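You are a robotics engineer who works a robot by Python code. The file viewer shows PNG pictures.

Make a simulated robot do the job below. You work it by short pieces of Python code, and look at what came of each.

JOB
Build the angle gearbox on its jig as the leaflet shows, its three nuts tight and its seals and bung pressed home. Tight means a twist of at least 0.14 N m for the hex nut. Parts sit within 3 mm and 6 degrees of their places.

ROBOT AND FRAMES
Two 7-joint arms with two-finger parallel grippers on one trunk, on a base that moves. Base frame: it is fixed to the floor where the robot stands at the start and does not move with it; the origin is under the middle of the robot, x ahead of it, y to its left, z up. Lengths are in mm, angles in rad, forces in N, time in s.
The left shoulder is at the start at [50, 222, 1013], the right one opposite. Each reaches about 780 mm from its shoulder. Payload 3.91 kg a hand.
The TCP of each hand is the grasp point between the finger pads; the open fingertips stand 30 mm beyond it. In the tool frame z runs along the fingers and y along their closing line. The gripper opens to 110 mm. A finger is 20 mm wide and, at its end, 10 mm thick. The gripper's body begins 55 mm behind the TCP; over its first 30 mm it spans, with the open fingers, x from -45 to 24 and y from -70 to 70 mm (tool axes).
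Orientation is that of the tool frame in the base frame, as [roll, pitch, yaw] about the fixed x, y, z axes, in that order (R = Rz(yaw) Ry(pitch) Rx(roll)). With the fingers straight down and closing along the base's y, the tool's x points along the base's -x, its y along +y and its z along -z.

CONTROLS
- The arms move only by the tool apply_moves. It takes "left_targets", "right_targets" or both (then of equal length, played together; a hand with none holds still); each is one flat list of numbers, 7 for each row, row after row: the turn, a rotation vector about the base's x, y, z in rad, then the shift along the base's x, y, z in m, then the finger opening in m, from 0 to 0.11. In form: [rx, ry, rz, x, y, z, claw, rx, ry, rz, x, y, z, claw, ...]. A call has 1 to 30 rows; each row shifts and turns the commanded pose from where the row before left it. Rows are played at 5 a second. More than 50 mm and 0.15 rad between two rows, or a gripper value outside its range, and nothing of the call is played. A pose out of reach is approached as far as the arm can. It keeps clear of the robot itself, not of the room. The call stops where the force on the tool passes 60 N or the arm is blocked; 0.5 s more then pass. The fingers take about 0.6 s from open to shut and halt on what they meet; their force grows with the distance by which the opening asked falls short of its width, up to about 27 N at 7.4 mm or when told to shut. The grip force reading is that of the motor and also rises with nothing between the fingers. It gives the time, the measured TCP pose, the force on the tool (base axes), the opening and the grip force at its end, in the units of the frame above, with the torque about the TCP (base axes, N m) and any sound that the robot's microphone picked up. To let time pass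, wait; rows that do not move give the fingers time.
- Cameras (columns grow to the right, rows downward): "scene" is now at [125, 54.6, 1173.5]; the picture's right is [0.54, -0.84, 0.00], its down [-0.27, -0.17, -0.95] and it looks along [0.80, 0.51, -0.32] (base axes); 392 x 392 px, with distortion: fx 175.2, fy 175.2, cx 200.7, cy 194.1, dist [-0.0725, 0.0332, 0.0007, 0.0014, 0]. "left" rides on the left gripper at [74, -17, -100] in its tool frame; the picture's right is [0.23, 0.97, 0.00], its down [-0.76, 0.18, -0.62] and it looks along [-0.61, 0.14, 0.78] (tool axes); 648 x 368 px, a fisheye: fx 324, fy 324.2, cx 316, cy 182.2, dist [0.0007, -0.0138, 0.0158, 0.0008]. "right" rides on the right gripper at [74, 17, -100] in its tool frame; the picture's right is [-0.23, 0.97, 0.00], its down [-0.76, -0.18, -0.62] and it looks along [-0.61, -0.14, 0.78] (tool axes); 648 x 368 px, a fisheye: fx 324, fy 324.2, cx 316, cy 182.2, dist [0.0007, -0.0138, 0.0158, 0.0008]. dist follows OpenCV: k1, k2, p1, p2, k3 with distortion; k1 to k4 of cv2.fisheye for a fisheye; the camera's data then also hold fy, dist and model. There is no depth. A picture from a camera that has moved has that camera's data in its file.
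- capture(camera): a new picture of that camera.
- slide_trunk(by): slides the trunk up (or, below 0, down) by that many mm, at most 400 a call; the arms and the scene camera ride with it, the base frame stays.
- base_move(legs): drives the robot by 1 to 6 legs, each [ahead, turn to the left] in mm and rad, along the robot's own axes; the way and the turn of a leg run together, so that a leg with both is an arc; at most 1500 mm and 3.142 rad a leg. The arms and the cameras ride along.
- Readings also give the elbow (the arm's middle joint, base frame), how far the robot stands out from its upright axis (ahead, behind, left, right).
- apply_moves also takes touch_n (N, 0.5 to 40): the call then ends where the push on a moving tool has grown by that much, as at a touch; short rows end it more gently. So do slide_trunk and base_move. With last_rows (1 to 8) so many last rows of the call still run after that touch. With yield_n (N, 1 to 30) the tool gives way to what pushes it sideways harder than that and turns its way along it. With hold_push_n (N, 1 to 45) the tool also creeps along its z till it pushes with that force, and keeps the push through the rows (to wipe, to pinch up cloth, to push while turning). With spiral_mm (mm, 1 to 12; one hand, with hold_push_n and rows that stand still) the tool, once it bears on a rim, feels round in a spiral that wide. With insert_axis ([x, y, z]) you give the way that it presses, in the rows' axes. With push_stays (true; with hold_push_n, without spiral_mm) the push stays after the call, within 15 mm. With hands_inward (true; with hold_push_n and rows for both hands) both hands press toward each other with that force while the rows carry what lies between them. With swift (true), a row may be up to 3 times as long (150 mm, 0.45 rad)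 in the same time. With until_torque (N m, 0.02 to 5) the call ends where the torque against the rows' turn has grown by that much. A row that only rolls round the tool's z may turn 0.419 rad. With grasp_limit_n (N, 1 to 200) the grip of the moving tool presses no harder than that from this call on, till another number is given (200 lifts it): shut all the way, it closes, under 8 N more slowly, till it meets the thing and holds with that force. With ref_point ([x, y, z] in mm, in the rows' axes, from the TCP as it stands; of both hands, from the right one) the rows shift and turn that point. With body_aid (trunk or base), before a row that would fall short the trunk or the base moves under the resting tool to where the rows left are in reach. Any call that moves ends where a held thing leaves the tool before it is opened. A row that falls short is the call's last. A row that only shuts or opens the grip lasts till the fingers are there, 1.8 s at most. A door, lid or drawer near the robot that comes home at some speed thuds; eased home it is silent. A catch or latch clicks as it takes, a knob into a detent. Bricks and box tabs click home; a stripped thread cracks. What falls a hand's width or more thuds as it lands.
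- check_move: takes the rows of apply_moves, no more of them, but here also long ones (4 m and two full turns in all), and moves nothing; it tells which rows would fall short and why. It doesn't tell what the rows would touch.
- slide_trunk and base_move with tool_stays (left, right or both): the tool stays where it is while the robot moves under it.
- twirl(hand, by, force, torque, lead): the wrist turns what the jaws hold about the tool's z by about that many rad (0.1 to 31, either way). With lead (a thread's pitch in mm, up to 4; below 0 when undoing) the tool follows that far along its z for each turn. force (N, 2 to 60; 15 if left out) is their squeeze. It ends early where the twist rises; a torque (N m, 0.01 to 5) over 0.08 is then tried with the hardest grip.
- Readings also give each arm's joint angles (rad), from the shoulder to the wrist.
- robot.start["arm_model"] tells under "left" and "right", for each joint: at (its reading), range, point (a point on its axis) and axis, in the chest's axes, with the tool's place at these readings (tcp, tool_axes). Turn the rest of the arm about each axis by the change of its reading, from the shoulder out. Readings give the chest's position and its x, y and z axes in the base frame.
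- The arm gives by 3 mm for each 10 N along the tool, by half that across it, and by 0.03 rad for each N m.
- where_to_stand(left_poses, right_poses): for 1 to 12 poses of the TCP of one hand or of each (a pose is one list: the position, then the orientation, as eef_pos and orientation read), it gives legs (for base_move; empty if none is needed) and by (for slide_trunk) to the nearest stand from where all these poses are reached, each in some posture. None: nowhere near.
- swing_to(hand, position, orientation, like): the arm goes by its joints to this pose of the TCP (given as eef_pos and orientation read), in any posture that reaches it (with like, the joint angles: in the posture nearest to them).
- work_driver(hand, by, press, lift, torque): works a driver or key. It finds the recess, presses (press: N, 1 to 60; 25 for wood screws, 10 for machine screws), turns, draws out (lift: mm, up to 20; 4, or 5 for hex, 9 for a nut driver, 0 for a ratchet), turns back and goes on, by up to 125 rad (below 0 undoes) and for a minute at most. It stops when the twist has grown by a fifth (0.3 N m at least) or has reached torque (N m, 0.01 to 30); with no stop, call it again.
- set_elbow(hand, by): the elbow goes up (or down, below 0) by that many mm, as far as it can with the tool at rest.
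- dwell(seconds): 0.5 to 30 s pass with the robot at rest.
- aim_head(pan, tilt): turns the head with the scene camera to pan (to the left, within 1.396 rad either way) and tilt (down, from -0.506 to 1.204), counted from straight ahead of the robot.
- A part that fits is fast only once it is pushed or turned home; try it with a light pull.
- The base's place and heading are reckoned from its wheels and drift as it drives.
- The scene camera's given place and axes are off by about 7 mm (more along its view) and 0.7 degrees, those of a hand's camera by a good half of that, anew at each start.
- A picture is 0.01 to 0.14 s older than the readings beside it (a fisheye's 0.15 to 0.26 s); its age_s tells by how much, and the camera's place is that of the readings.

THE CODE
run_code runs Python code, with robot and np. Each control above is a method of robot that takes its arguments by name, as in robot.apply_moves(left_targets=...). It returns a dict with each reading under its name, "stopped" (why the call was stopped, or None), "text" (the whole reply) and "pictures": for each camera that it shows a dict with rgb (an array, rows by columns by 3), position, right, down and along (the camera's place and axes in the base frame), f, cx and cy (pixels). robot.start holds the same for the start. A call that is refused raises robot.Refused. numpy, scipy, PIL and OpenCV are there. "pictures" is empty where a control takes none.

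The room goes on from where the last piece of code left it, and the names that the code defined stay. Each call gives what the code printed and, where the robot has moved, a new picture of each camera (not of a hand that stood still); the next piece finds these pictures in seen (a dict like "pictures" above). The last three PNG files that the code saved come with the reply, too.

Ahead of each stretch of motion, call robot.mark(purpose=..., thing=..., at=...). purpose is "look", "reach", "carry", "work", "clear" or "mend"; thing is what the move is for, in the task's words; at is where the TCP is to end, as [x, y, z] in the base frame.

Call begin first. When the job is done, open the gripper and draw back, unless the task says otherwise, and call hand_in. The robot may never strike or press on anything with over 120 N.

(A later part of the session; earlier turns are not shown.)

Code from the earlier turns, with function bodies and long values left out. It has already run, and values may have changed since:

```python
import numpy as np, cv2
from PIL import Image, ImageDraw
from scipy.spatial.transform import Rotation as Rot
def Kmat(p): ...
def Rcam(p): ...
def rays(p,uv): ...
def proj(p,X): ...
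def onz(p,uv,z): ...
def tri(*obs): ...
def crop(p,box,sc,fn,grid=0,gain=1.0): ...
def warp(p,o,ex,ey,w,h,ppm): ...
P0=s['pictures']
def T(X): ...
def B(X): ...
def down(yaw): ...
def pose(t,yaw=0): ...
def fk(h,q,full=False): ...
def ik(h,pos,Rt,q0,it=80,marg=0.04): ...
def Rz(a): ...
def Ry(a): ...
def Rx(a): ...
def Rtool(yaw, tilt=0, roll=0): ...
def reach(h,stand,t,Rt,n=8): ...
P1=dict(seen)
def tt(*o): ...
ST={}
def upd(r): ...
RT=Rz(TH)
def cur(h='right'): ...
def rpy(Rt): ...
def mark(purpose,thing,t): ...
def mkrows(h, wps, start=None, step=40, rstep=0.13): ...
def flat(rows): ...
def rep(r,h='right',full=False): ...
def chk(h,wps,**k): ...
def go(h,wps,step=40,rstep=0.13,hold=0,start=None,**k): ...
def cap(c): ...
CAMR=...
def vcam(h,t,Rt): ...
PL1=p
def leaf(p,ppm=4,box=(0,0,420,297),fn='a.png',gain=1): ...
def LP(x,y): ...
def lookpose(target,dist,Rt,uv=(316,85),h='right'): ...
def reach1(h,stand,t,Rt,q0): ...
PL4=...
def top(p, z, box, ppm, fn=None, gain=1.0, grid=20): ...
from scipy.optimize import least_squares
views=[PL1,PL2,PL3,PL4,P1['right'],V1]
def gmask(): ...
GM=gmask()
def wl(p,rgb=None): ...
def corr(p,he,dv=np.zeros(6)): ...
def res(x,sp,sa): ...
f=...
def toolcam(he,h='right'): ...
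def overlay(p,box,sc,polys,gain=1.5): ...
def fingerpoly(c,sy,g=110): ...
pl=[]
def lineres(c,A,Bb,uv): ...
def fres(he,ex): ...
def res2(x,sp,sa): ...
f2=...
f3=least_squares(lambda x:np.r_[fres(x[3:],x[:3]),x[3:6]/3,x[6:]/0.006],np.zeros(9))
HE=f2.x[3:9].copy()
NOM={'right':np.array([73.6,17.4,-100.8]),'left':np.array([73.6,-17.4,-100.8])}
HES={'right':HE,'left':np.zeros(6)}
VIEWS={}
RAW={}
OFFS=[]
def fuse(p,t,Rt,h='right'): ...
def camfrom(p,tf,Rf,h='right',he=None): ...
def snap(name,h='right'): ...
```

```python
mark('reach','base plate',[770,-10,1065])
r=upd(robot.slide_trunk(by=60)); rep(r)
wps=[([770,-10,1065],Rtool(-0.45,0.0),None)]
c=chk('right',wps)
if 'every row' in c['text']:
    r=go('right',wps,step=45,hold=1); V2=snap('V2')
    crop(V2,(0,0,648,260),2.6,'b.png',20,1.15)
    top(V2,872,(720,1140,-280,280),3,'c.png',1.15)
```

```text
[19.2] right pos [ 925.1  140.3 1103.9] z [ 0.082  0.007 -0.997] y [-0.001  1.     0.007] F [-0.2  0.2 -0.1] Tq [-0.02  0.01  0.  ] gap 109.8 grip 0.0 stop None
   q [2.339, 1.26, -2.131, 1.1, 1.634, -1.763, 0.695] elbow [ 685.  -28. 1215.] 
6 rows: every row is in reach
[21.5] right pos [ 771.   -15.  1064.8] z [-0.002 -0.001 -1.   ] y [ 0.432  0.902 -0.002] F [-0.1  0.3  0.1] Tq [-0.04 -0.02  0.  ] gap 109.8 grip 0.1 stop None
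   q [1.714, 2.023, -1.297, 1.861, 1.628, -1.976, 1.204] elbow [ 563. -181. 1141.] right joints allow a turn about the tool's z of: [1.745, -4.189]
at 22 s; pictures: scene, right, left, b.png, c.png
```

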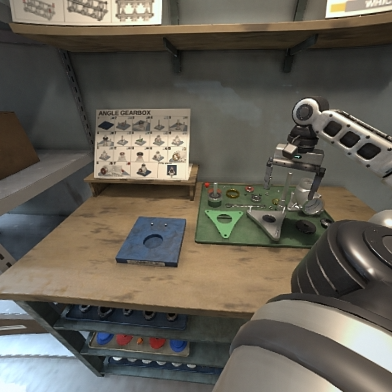

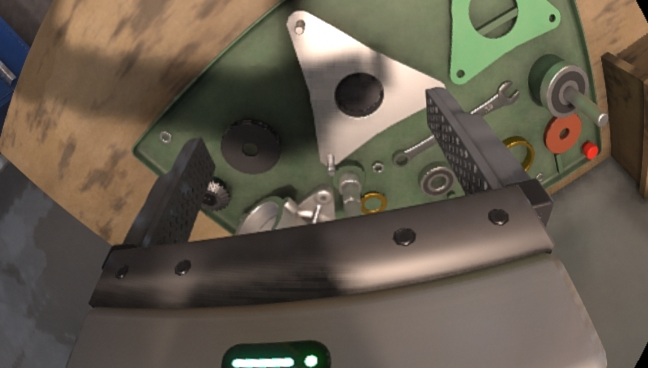

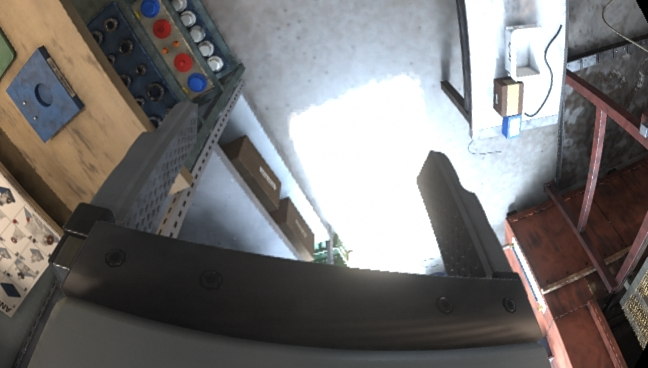

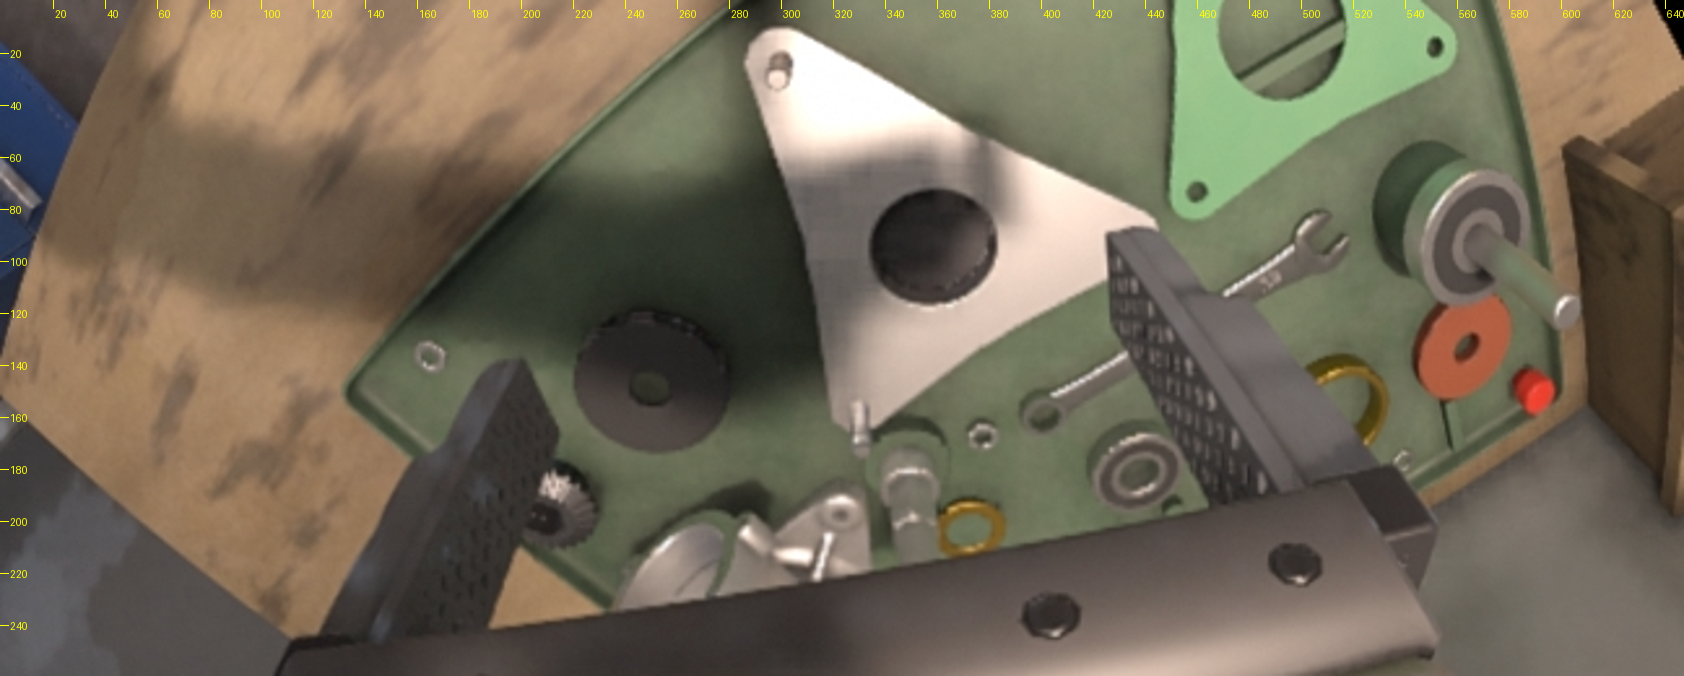

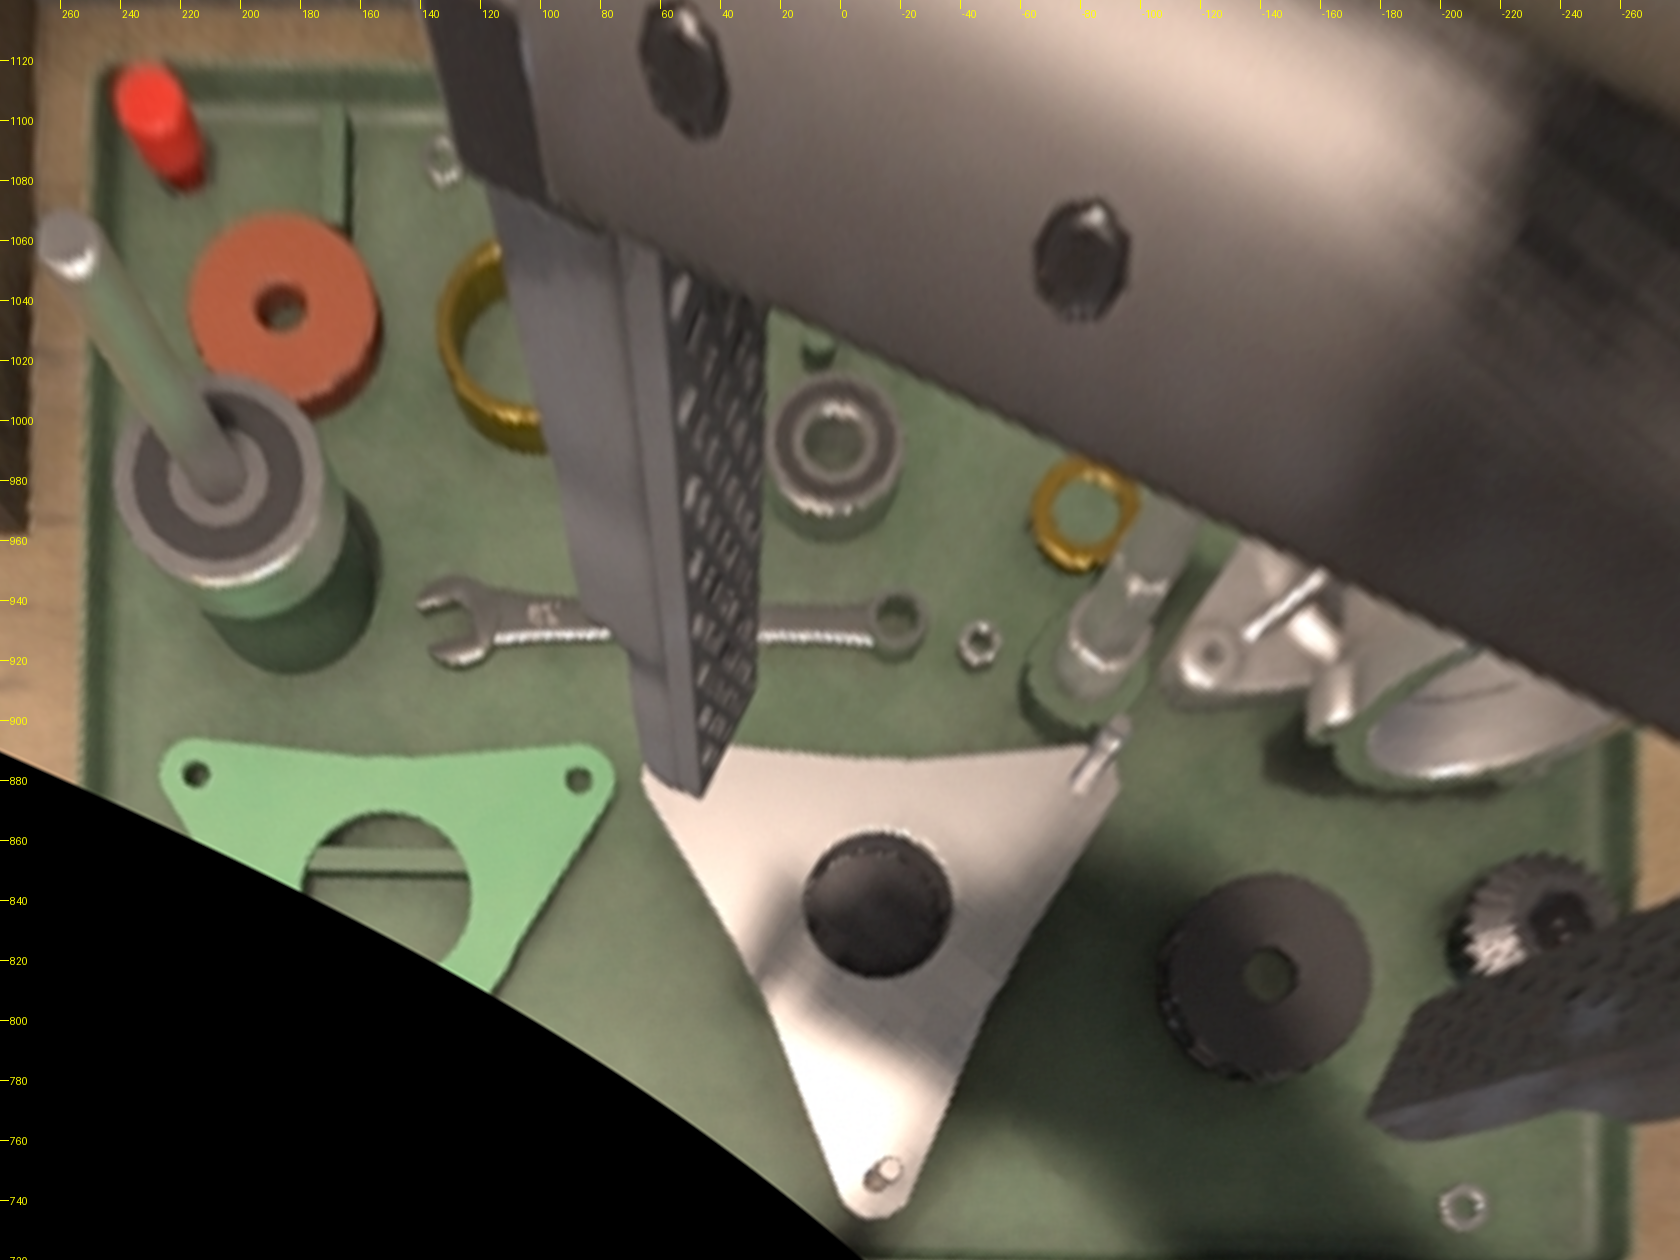

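```python
V1=VIEWS['V1']
crop(V1,(50,0,260,150),7,'a.png',10,1.15)
crop(V2,(270,0,470,220),6,'b.png',10,1.15)
```

```text
at 22 s; pictures: a.png, b.png
```

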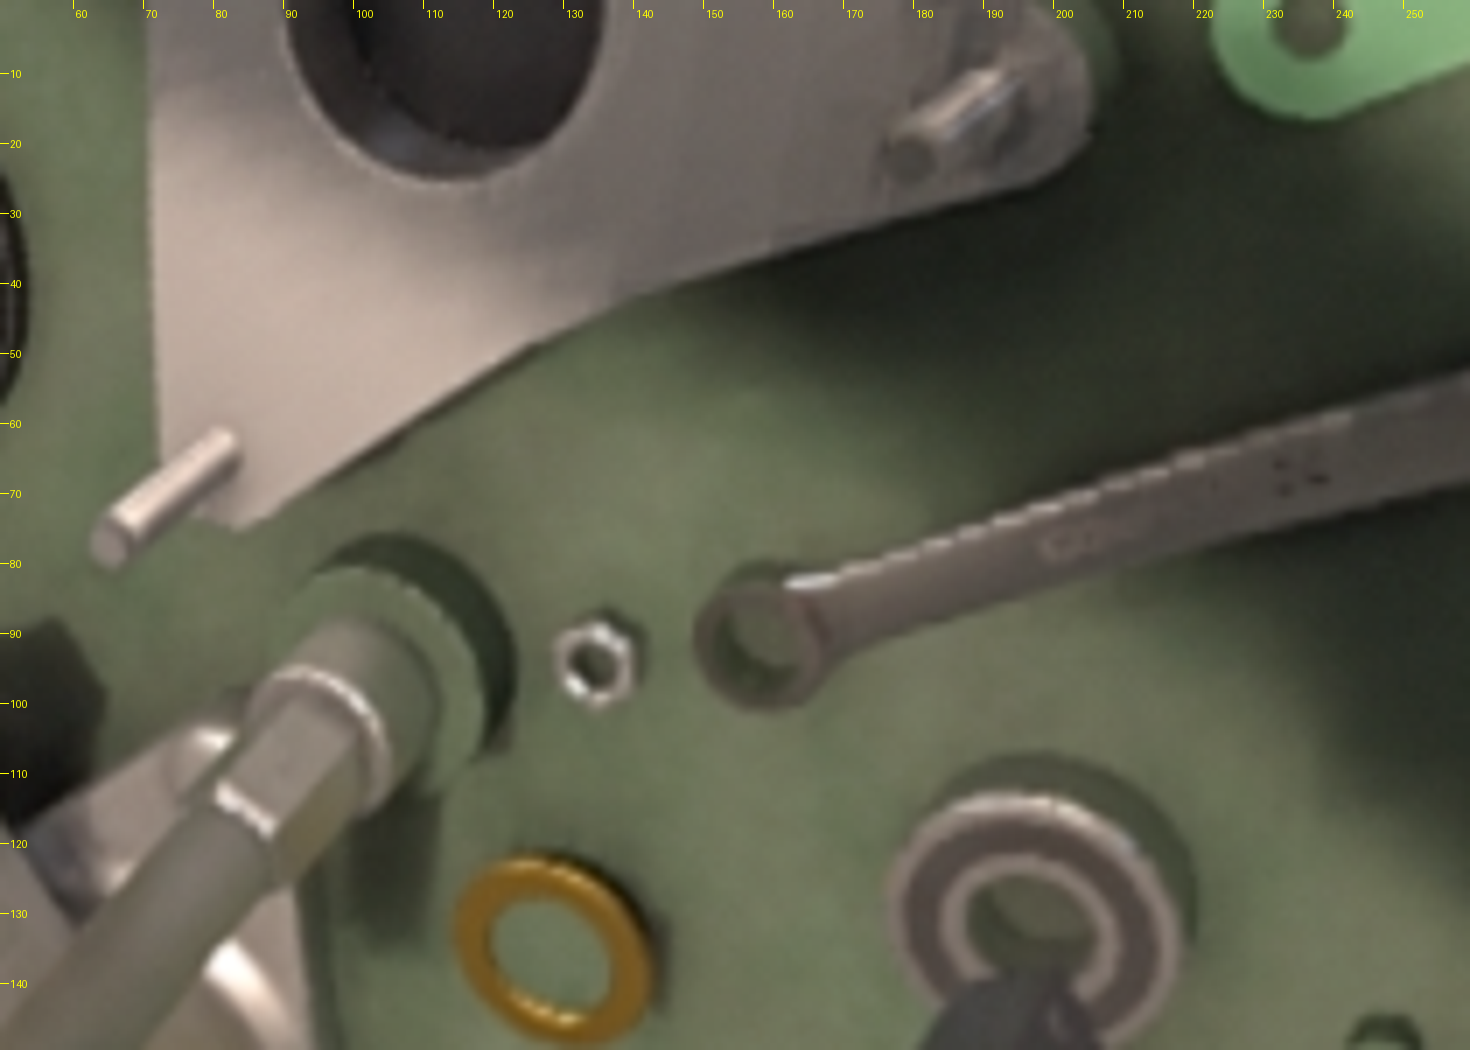

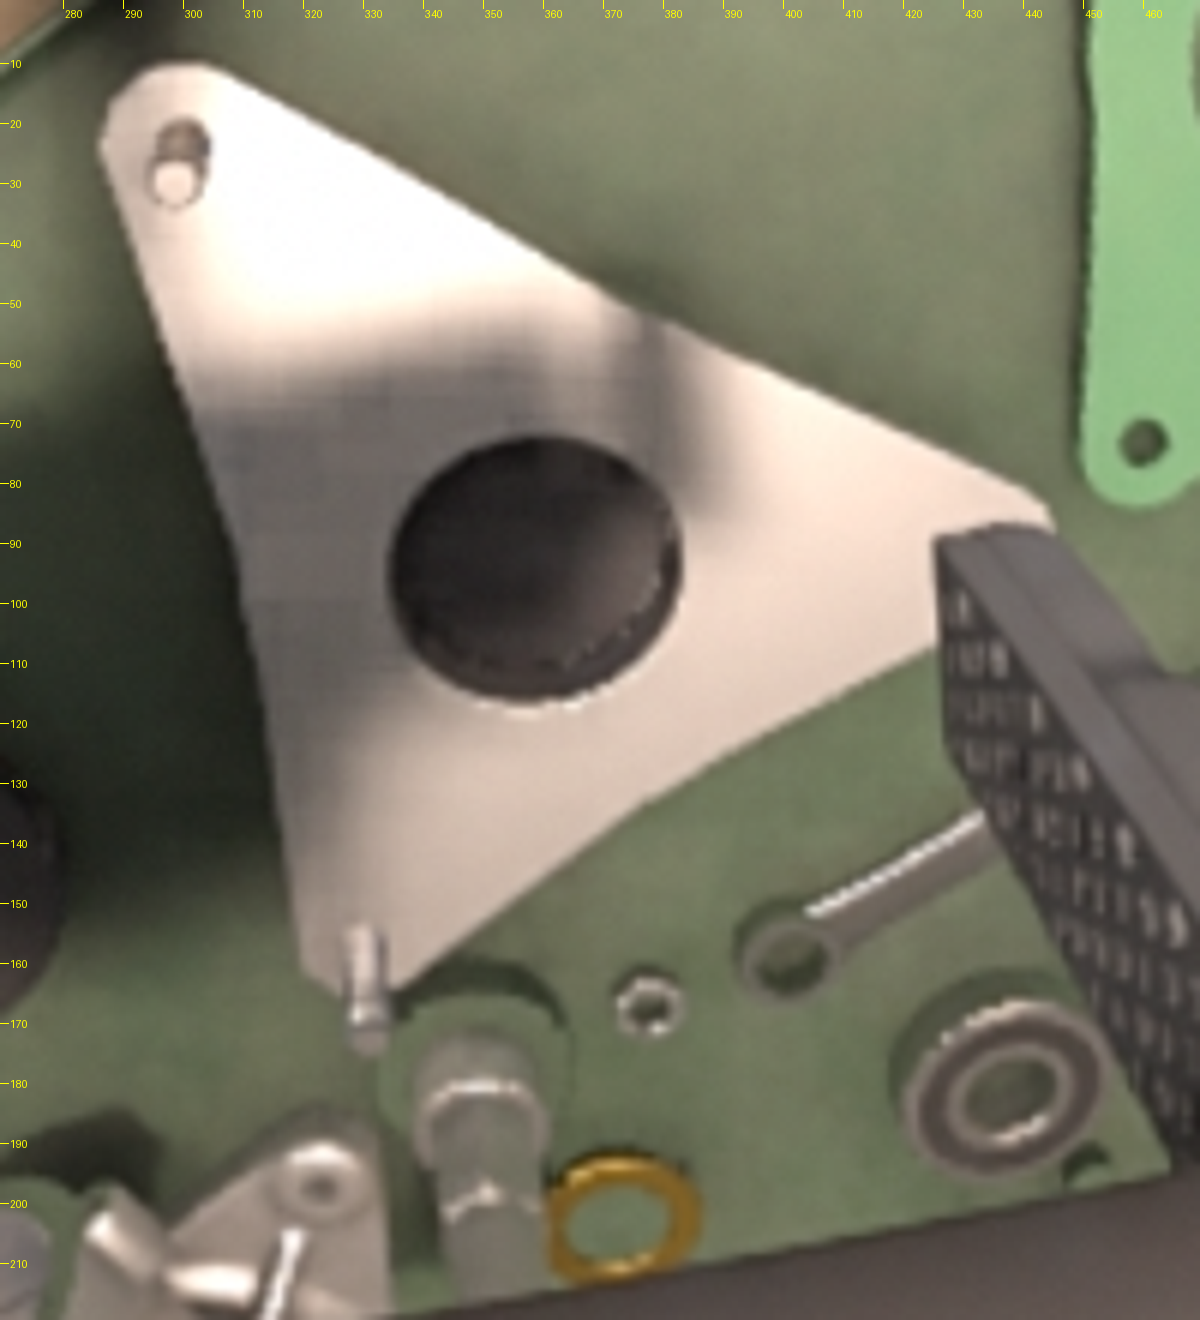

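```python
from scipy.ndimage import map_coordinates
from scipy.optimize import minimize
def basis(n):
    n=np.array(n,float); n/=np.linalg.norm(n); a=np.cross(n,[0,1,0]) if abs(n[1])<0.9 else np.cross(n,[1,0,0]); a/=np.linalg.norm(a)
    if n[2]>0.99: a=np.array([1.,0,0]); a-=n*(a@n); a/=np.linalg.norm(a)
    return a,np.cross(n,a)
def circ(c,r,n=(0,0,1),a0=0,a1=360,N=72):
    a,b=basis(n); t=np.radians(np.linspace(a0,a1,N)); return np.array(c,float)+r*(np.cos(t)[:,None]*a+np.sin(t)[:,None]*b)
def edgepts(p,c,r,n=(0,0,1),arc=(0,360),w=2.5,N=60,mask=None,sign=0,thr=4):
    X=circ(c,r,n,arc[0],arc[1],N); uv=proj(p,B(X)); uv2=proj(p,B(circ(c,r+0.1,n,arc[0],arc[1],N)))
    tg=np.gradient(uv,axis=0); nr=np.c_[tg[:,1],-tg[:,0]]; nr/=np.linalg.norm(nr,axis=1)[:,None]; nr*=np.sign(((uv2-uv)*nr).sum(1))[:,None]
    s_=np.arange(-w,w+.01,0.1); im=cv2.GaussianBlur(p['rgb'].astype(np.float32),(0,0),0.6); out=[]
    for k in range(N):
        x,y=uv[k]
        if not(3<x<im.shape[1]-4 and 2<y<im.shape[0]-3): continue
        if mask is not None and not mask[int(y),int(x)]: continue
        P=uv[k]+s_[:,None]*nr[k]
        g=np.stack([map_coordinates(im[...,j],[P[:,1]+.5*nr[k,1],P[:,0]+.5*nr[k,0]],order=1)-map_coordinates(im[...,j],[P[:,1]-.5*nr[k,1],P[:,0]-.5*nr[k,0]],order=1) for j in range(3)],1)
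        m=np.linalg.norm(g,axis=1)/1.73 if sign==0 else sign*g.mean(1)
        m=np.convolve(m,np.ones(5)/5,'same'); i=m.argmax()
        if 2<i<len(s_)-3 and m[i]>thr: out.append(P[i])
    return np.array(out).reshape(-1,2)
def circres(p,uv,c,r,n=(0,0,1)):
    n=np.array(n,float); d=T(rays(p,uv)); o=T(p['position']); X=o+d*(((np.array(c)-o)@n)/(d@n))[:,None]
    e=X-c; rr=np.linalg.norm(e,axis=1); Xc=c+e/rr[:,None]*r
    tg=np.cross(n,e/rr[:,None]); u0=proj(p,B(Xc)); t2=proj(p,B(Xc+0.1*tg))-u0; t2/=np.linalg.norm(t2,axis=1)[:,None]
    df=uv-u0; return df[:,0]*t2[:,1]-df[:,1]*t2[:,0]
def fitcirc(vs,c,r,n=(0,0,1),fixz=False,fixr=False,ws=(3,2,1.3),sign=0,show=None,thr=4,quiet=False):
    # vs: list of (view,arc,mask)
    c=np.array(c,float); n=np.array(n,float); a,b=basis(n)
    for w in ws:
        E=[edgepts(v[0],c,r,n,v[1] if len(v)>1 else (0,360),w,mask=v[2] if len(v)>2 else None,sign=sign,thr=thr) for v in vs]
        def fn(x):
            cc=c+x[0]*a+x[1]*b+(0 if fixz else x[2])*n; rr=r+(0 if fixr else x[3])
            return np.r_[np.concatenate([circres(v[0],e,cc,rr,n) for v,e in zip(vs,E) if len(e)]),x*1e-3]
        f=least_squares(fn,np.zeros(4),loss='cauchy',f_scale=0.35)
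        c=c+f.x[0]*a+f.x[1]*b+(0 if fixz else f.x[2])*n; r=r+(0 if fixr else f.x[3])
    if not quiet: print('  circle',c.round(2),'dia %.2f'%(2*r),'n',[len(e) for e in E],'med res %.2f'%np.median(np.abs(f.fun)))
    if show is not None:
        for v,e in zip(vs,E):
            uv=proj(v[0],B(circ(c,r,n))); m=uv.mean(0); h=int(np.abs(uv-m).max()+10); box=(int(m[0])-h,int(m[1])-h,int(m[0])+h,int(m[1])+h)
            sc=400/(2*h); im=overlay(v[0],box,sc,[(uv,'red')],1.2); d=ImageDraw.Draw(im)
            for x,y in e: X=(x-box[0]+.5)*sc;Y=(y-box[1]+.5)*sc; d.ellipse([X-1,Y-1,X+1,Y+1],fill='cyan')
            show.append(im)
    return c,r
def sheet(ims,fn,cols=4):
    w=max(i.width for i in ims); h=max(i.height for i in ims); cols=min(cols,len(ims)); S_=Image.new('RGB',(w*cols,h*((len(ims)+cols-1)//cols)))
    for k,i in enumerate(ims): S_.paste(i,((k%cols)*w,(k//cols)*h))
    S_.save(fn)
print('stud R top',tt((V1,(65.3,77.3)),(V2,(331,172.3))))
print('stud R base',tt((V1,(81.5,63.3)),(V2,(330,156.5))))
print('nut',tt((V1,(134.3,94.3)),(V2,(377.7,167.3))))
print('spanner ring',tt((V1,(158,91.8)),(V2,(401,159.7))))
print('gasket hole',tt((V1,(236.3,2.7)),(V2,(460,73.2))))
print('shim',tt((V1,(128.3,135.3)),(V2,(373.3,202.7))))
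print('bearing',tt((V1,(197.3,131.8)),(V2,(437.3,181))))
print('black',tt((V1,(26,39)),(V2,(249.5,149))))
print('pinion top',tt((V1,(396.8,98.5)),(V2,(602,118.3))))
print('bung top',tt((V1,(420.5,167)),(V2,(591,151))))
print('red seal',tt((V1,(382.7,129)),(V2,(563.7,132.5))))
print('washer',tt((V1,(343.3,175)),(V2,(539.3,176.7))))
```

```text
stud R top (array([872.336, -75.921, 911.603]), [0.33, 0.33])
stud R base (array([872.172, -75.716, 882.771]), [0.91, 0.91])
nut (array([930.881, -48.603, 863.891]), [0.22, 0.22])
spanner ring (array([937.843, -20.19 , 865.08 ]), [0.53, 0.53])
gasket hole (array([881.087,  88.297, 868.044]), [0.89, 0.89])
shim (array([971.975, -81.812, 868.181]), [0.04, 0.04])
bearing (array([993.859,   1.642, 868.13 ]), [0.14, 0.14])
black (array([ 815.049, -144.274,  869.285]), [0.74, 0.74])
pinion top (array([953.826, 191.345, 959.843]), [0.96, 0.96])
bung top (array([1102.806,  229.345,  870.631]), [0.86, 0.86])
red seal (array([1045.131,  191.06 ,  862.734]), [0.63, 0.63])
washer (array([1106.784,  137.965,  854.328]), [0.6, 0.6])
at 22 s; pictures: none, as the robot has not moved
```

```python
p=cap('right'); p0=RAW['V2'][0]
print(T(p['position']),T(p0['position']),p['age_s'],p0['age_s'],np.abs(p['rgb'].astype(int)-p0['rgb']).mean())
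g=lambda a:cv2.cvtColor(a,cv2.COLOR_RGB2GRAY).astype(np.float32)
print(cv2.phaseCorrelate(g(p['rgb'])[0:170,220:420],g(p0['rgb'])[0:170,220:420]))
print(OFFS); print(V2['tcp'],V1['tcp'])
print(Rot.from_matrix(RAW['V2'][2].T@RT.T@Rcam(p0)@CAMR['right'].T).as_rotvec()*1000)
print(ST['chest position'],ST['chest axes'],ST['robot x, y, heading'])
```

```text
[ 710.567   33.194 1166.2  ] [ 710.567   33.194 1166.2  ] 0.21 0.21 12.872448951064591
((-0.02117520145203855, -0.011549446973234012), 0.9858897960450914)
[array([ 73.424,  18.665, -99.629]), array([  75.504,   17.175, -101.277])]
[ 770.228  -14.665 1065.127] [ 925.307  139.99  1045.064]
[ 0.976 -2.115 -2.695]
[131.3, 233.4, 1151.6] [[0.278, 0.9606, 0.0001], [-0.9606, 0.278, 0.0001], [0.0, -0.0001, 1.0]] [130.4, 232.8, 1.288]
at 22 s; pictures: none, as the robot has not moved
```

```python
sh=[]
def both(name,c,r,vs=None,**k):
    print(name,end=''); return fitcirc(vs or [(V1,(0,360),GM),(V2,(0,360),GM)],c,r,show=sh,**k)
C={}
C['bore']=both('bore',[833,-10,884],23.3,ws=(5,3,1.5))
C['shim']=both('shim',[972,-81.8,868.2],17.5)
C['brg']=both('brg',[993.9,1.6,868.1],22,ws=(2,1.5))
C['black']=both('black',[815,-144.3,869.3],33.5)
C['redseal']=both('redseal',[1045.1,191,862.7],31.5)
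C['pinb']=both('pinb',[946,190,902],24,ws=(5,3,1.5))
sheet(sh,'a.png')
```

```text
bore  circle [833.53 -10.91 883.01] dia 47.40 n [23, 60] med res 0.23
shim  circle [973.68 -83.97 866.85] dia 37.48 n [60, 23] med res 0.21
brg  circle [992.04   3.34 869.71] dia 44.20 n [32, 29] med res 0.30
black  circle [ 815.63 -144.6   869.15] dia 68.83 n [57, 42] med res 0.22
redseal  circle [1046.19  191.23  862.96] dia 63.82 n [52, 53] med res 0.30
pinb  circle [944.28 187.77 902.19] dia 47.42 n [19, 28] med res 0.25
at 22 s; pictures: a.png
```

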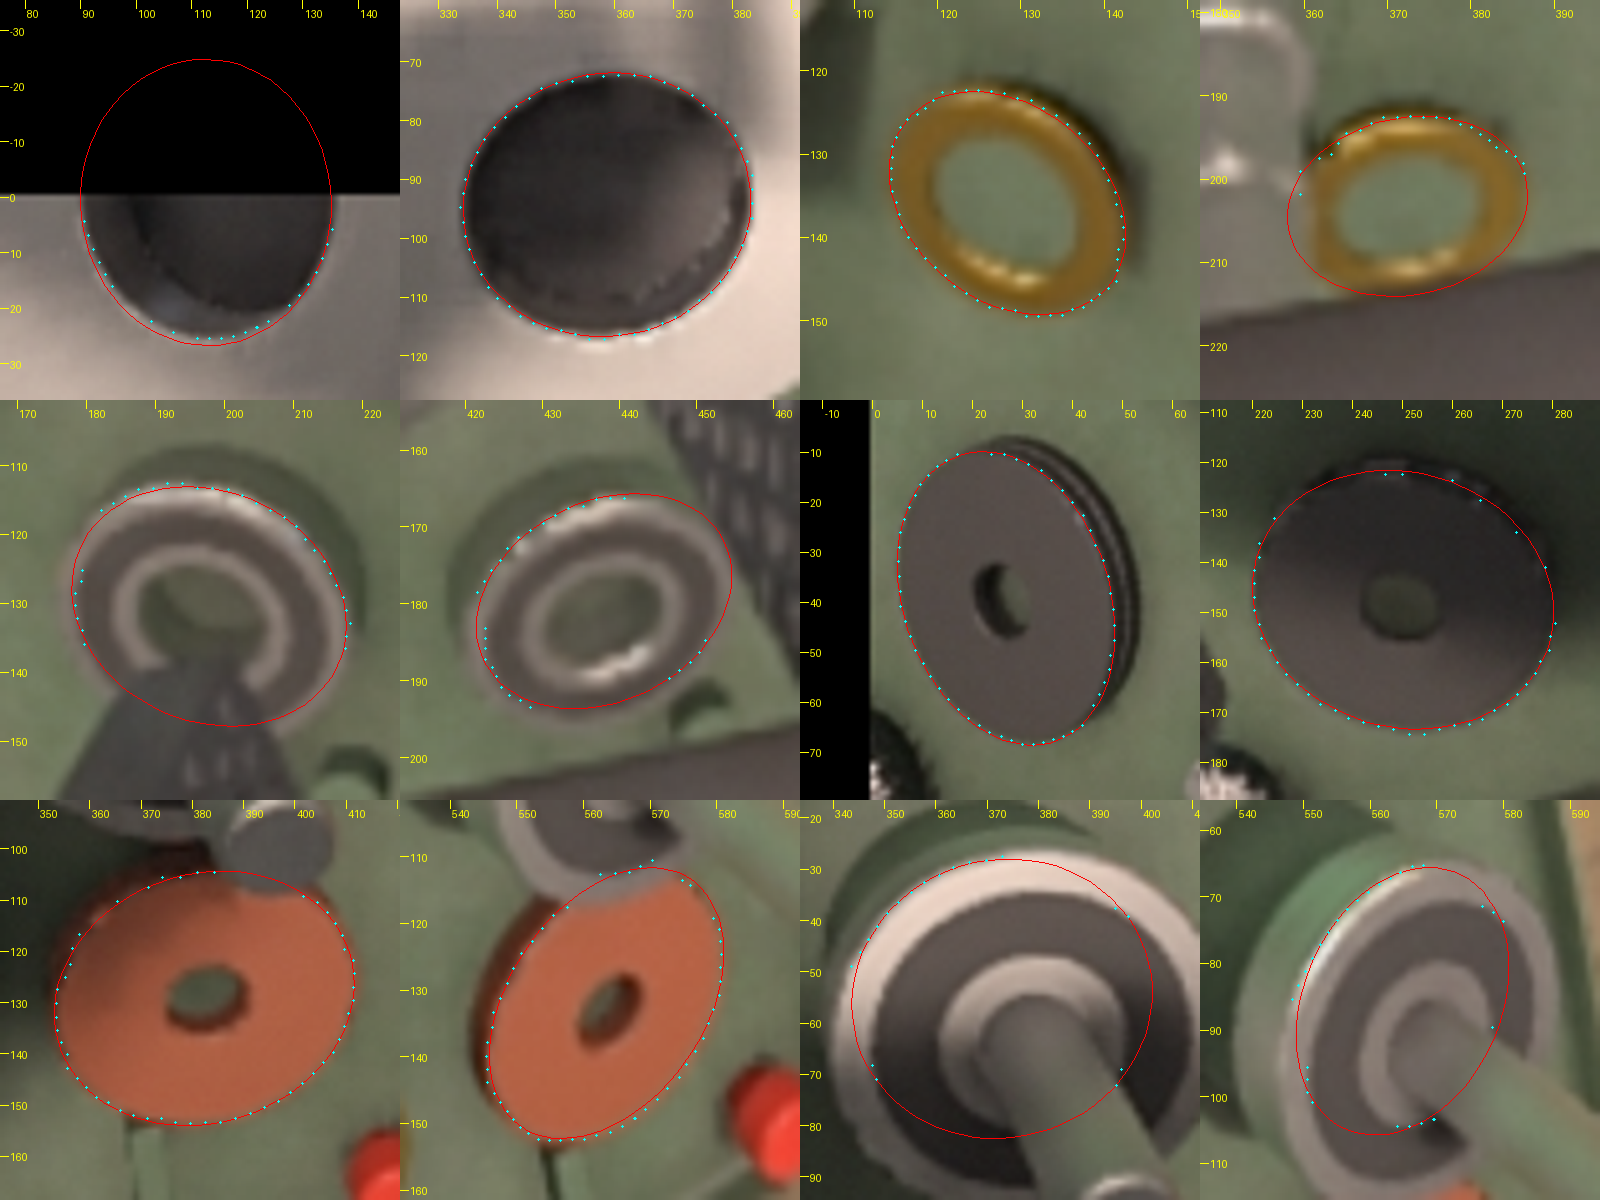

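```python
crop(P1['right'],(0,50,170,215),8,'a.png',10,1.15)
crop(PL1,(0,0,140,135),9,'b.png',10,1.15)
crop(V2,(440,0,620,200),7,'c.png',10,1.15)
```

```text
at 22 s; pictures: a.png, b.png, c.png
```

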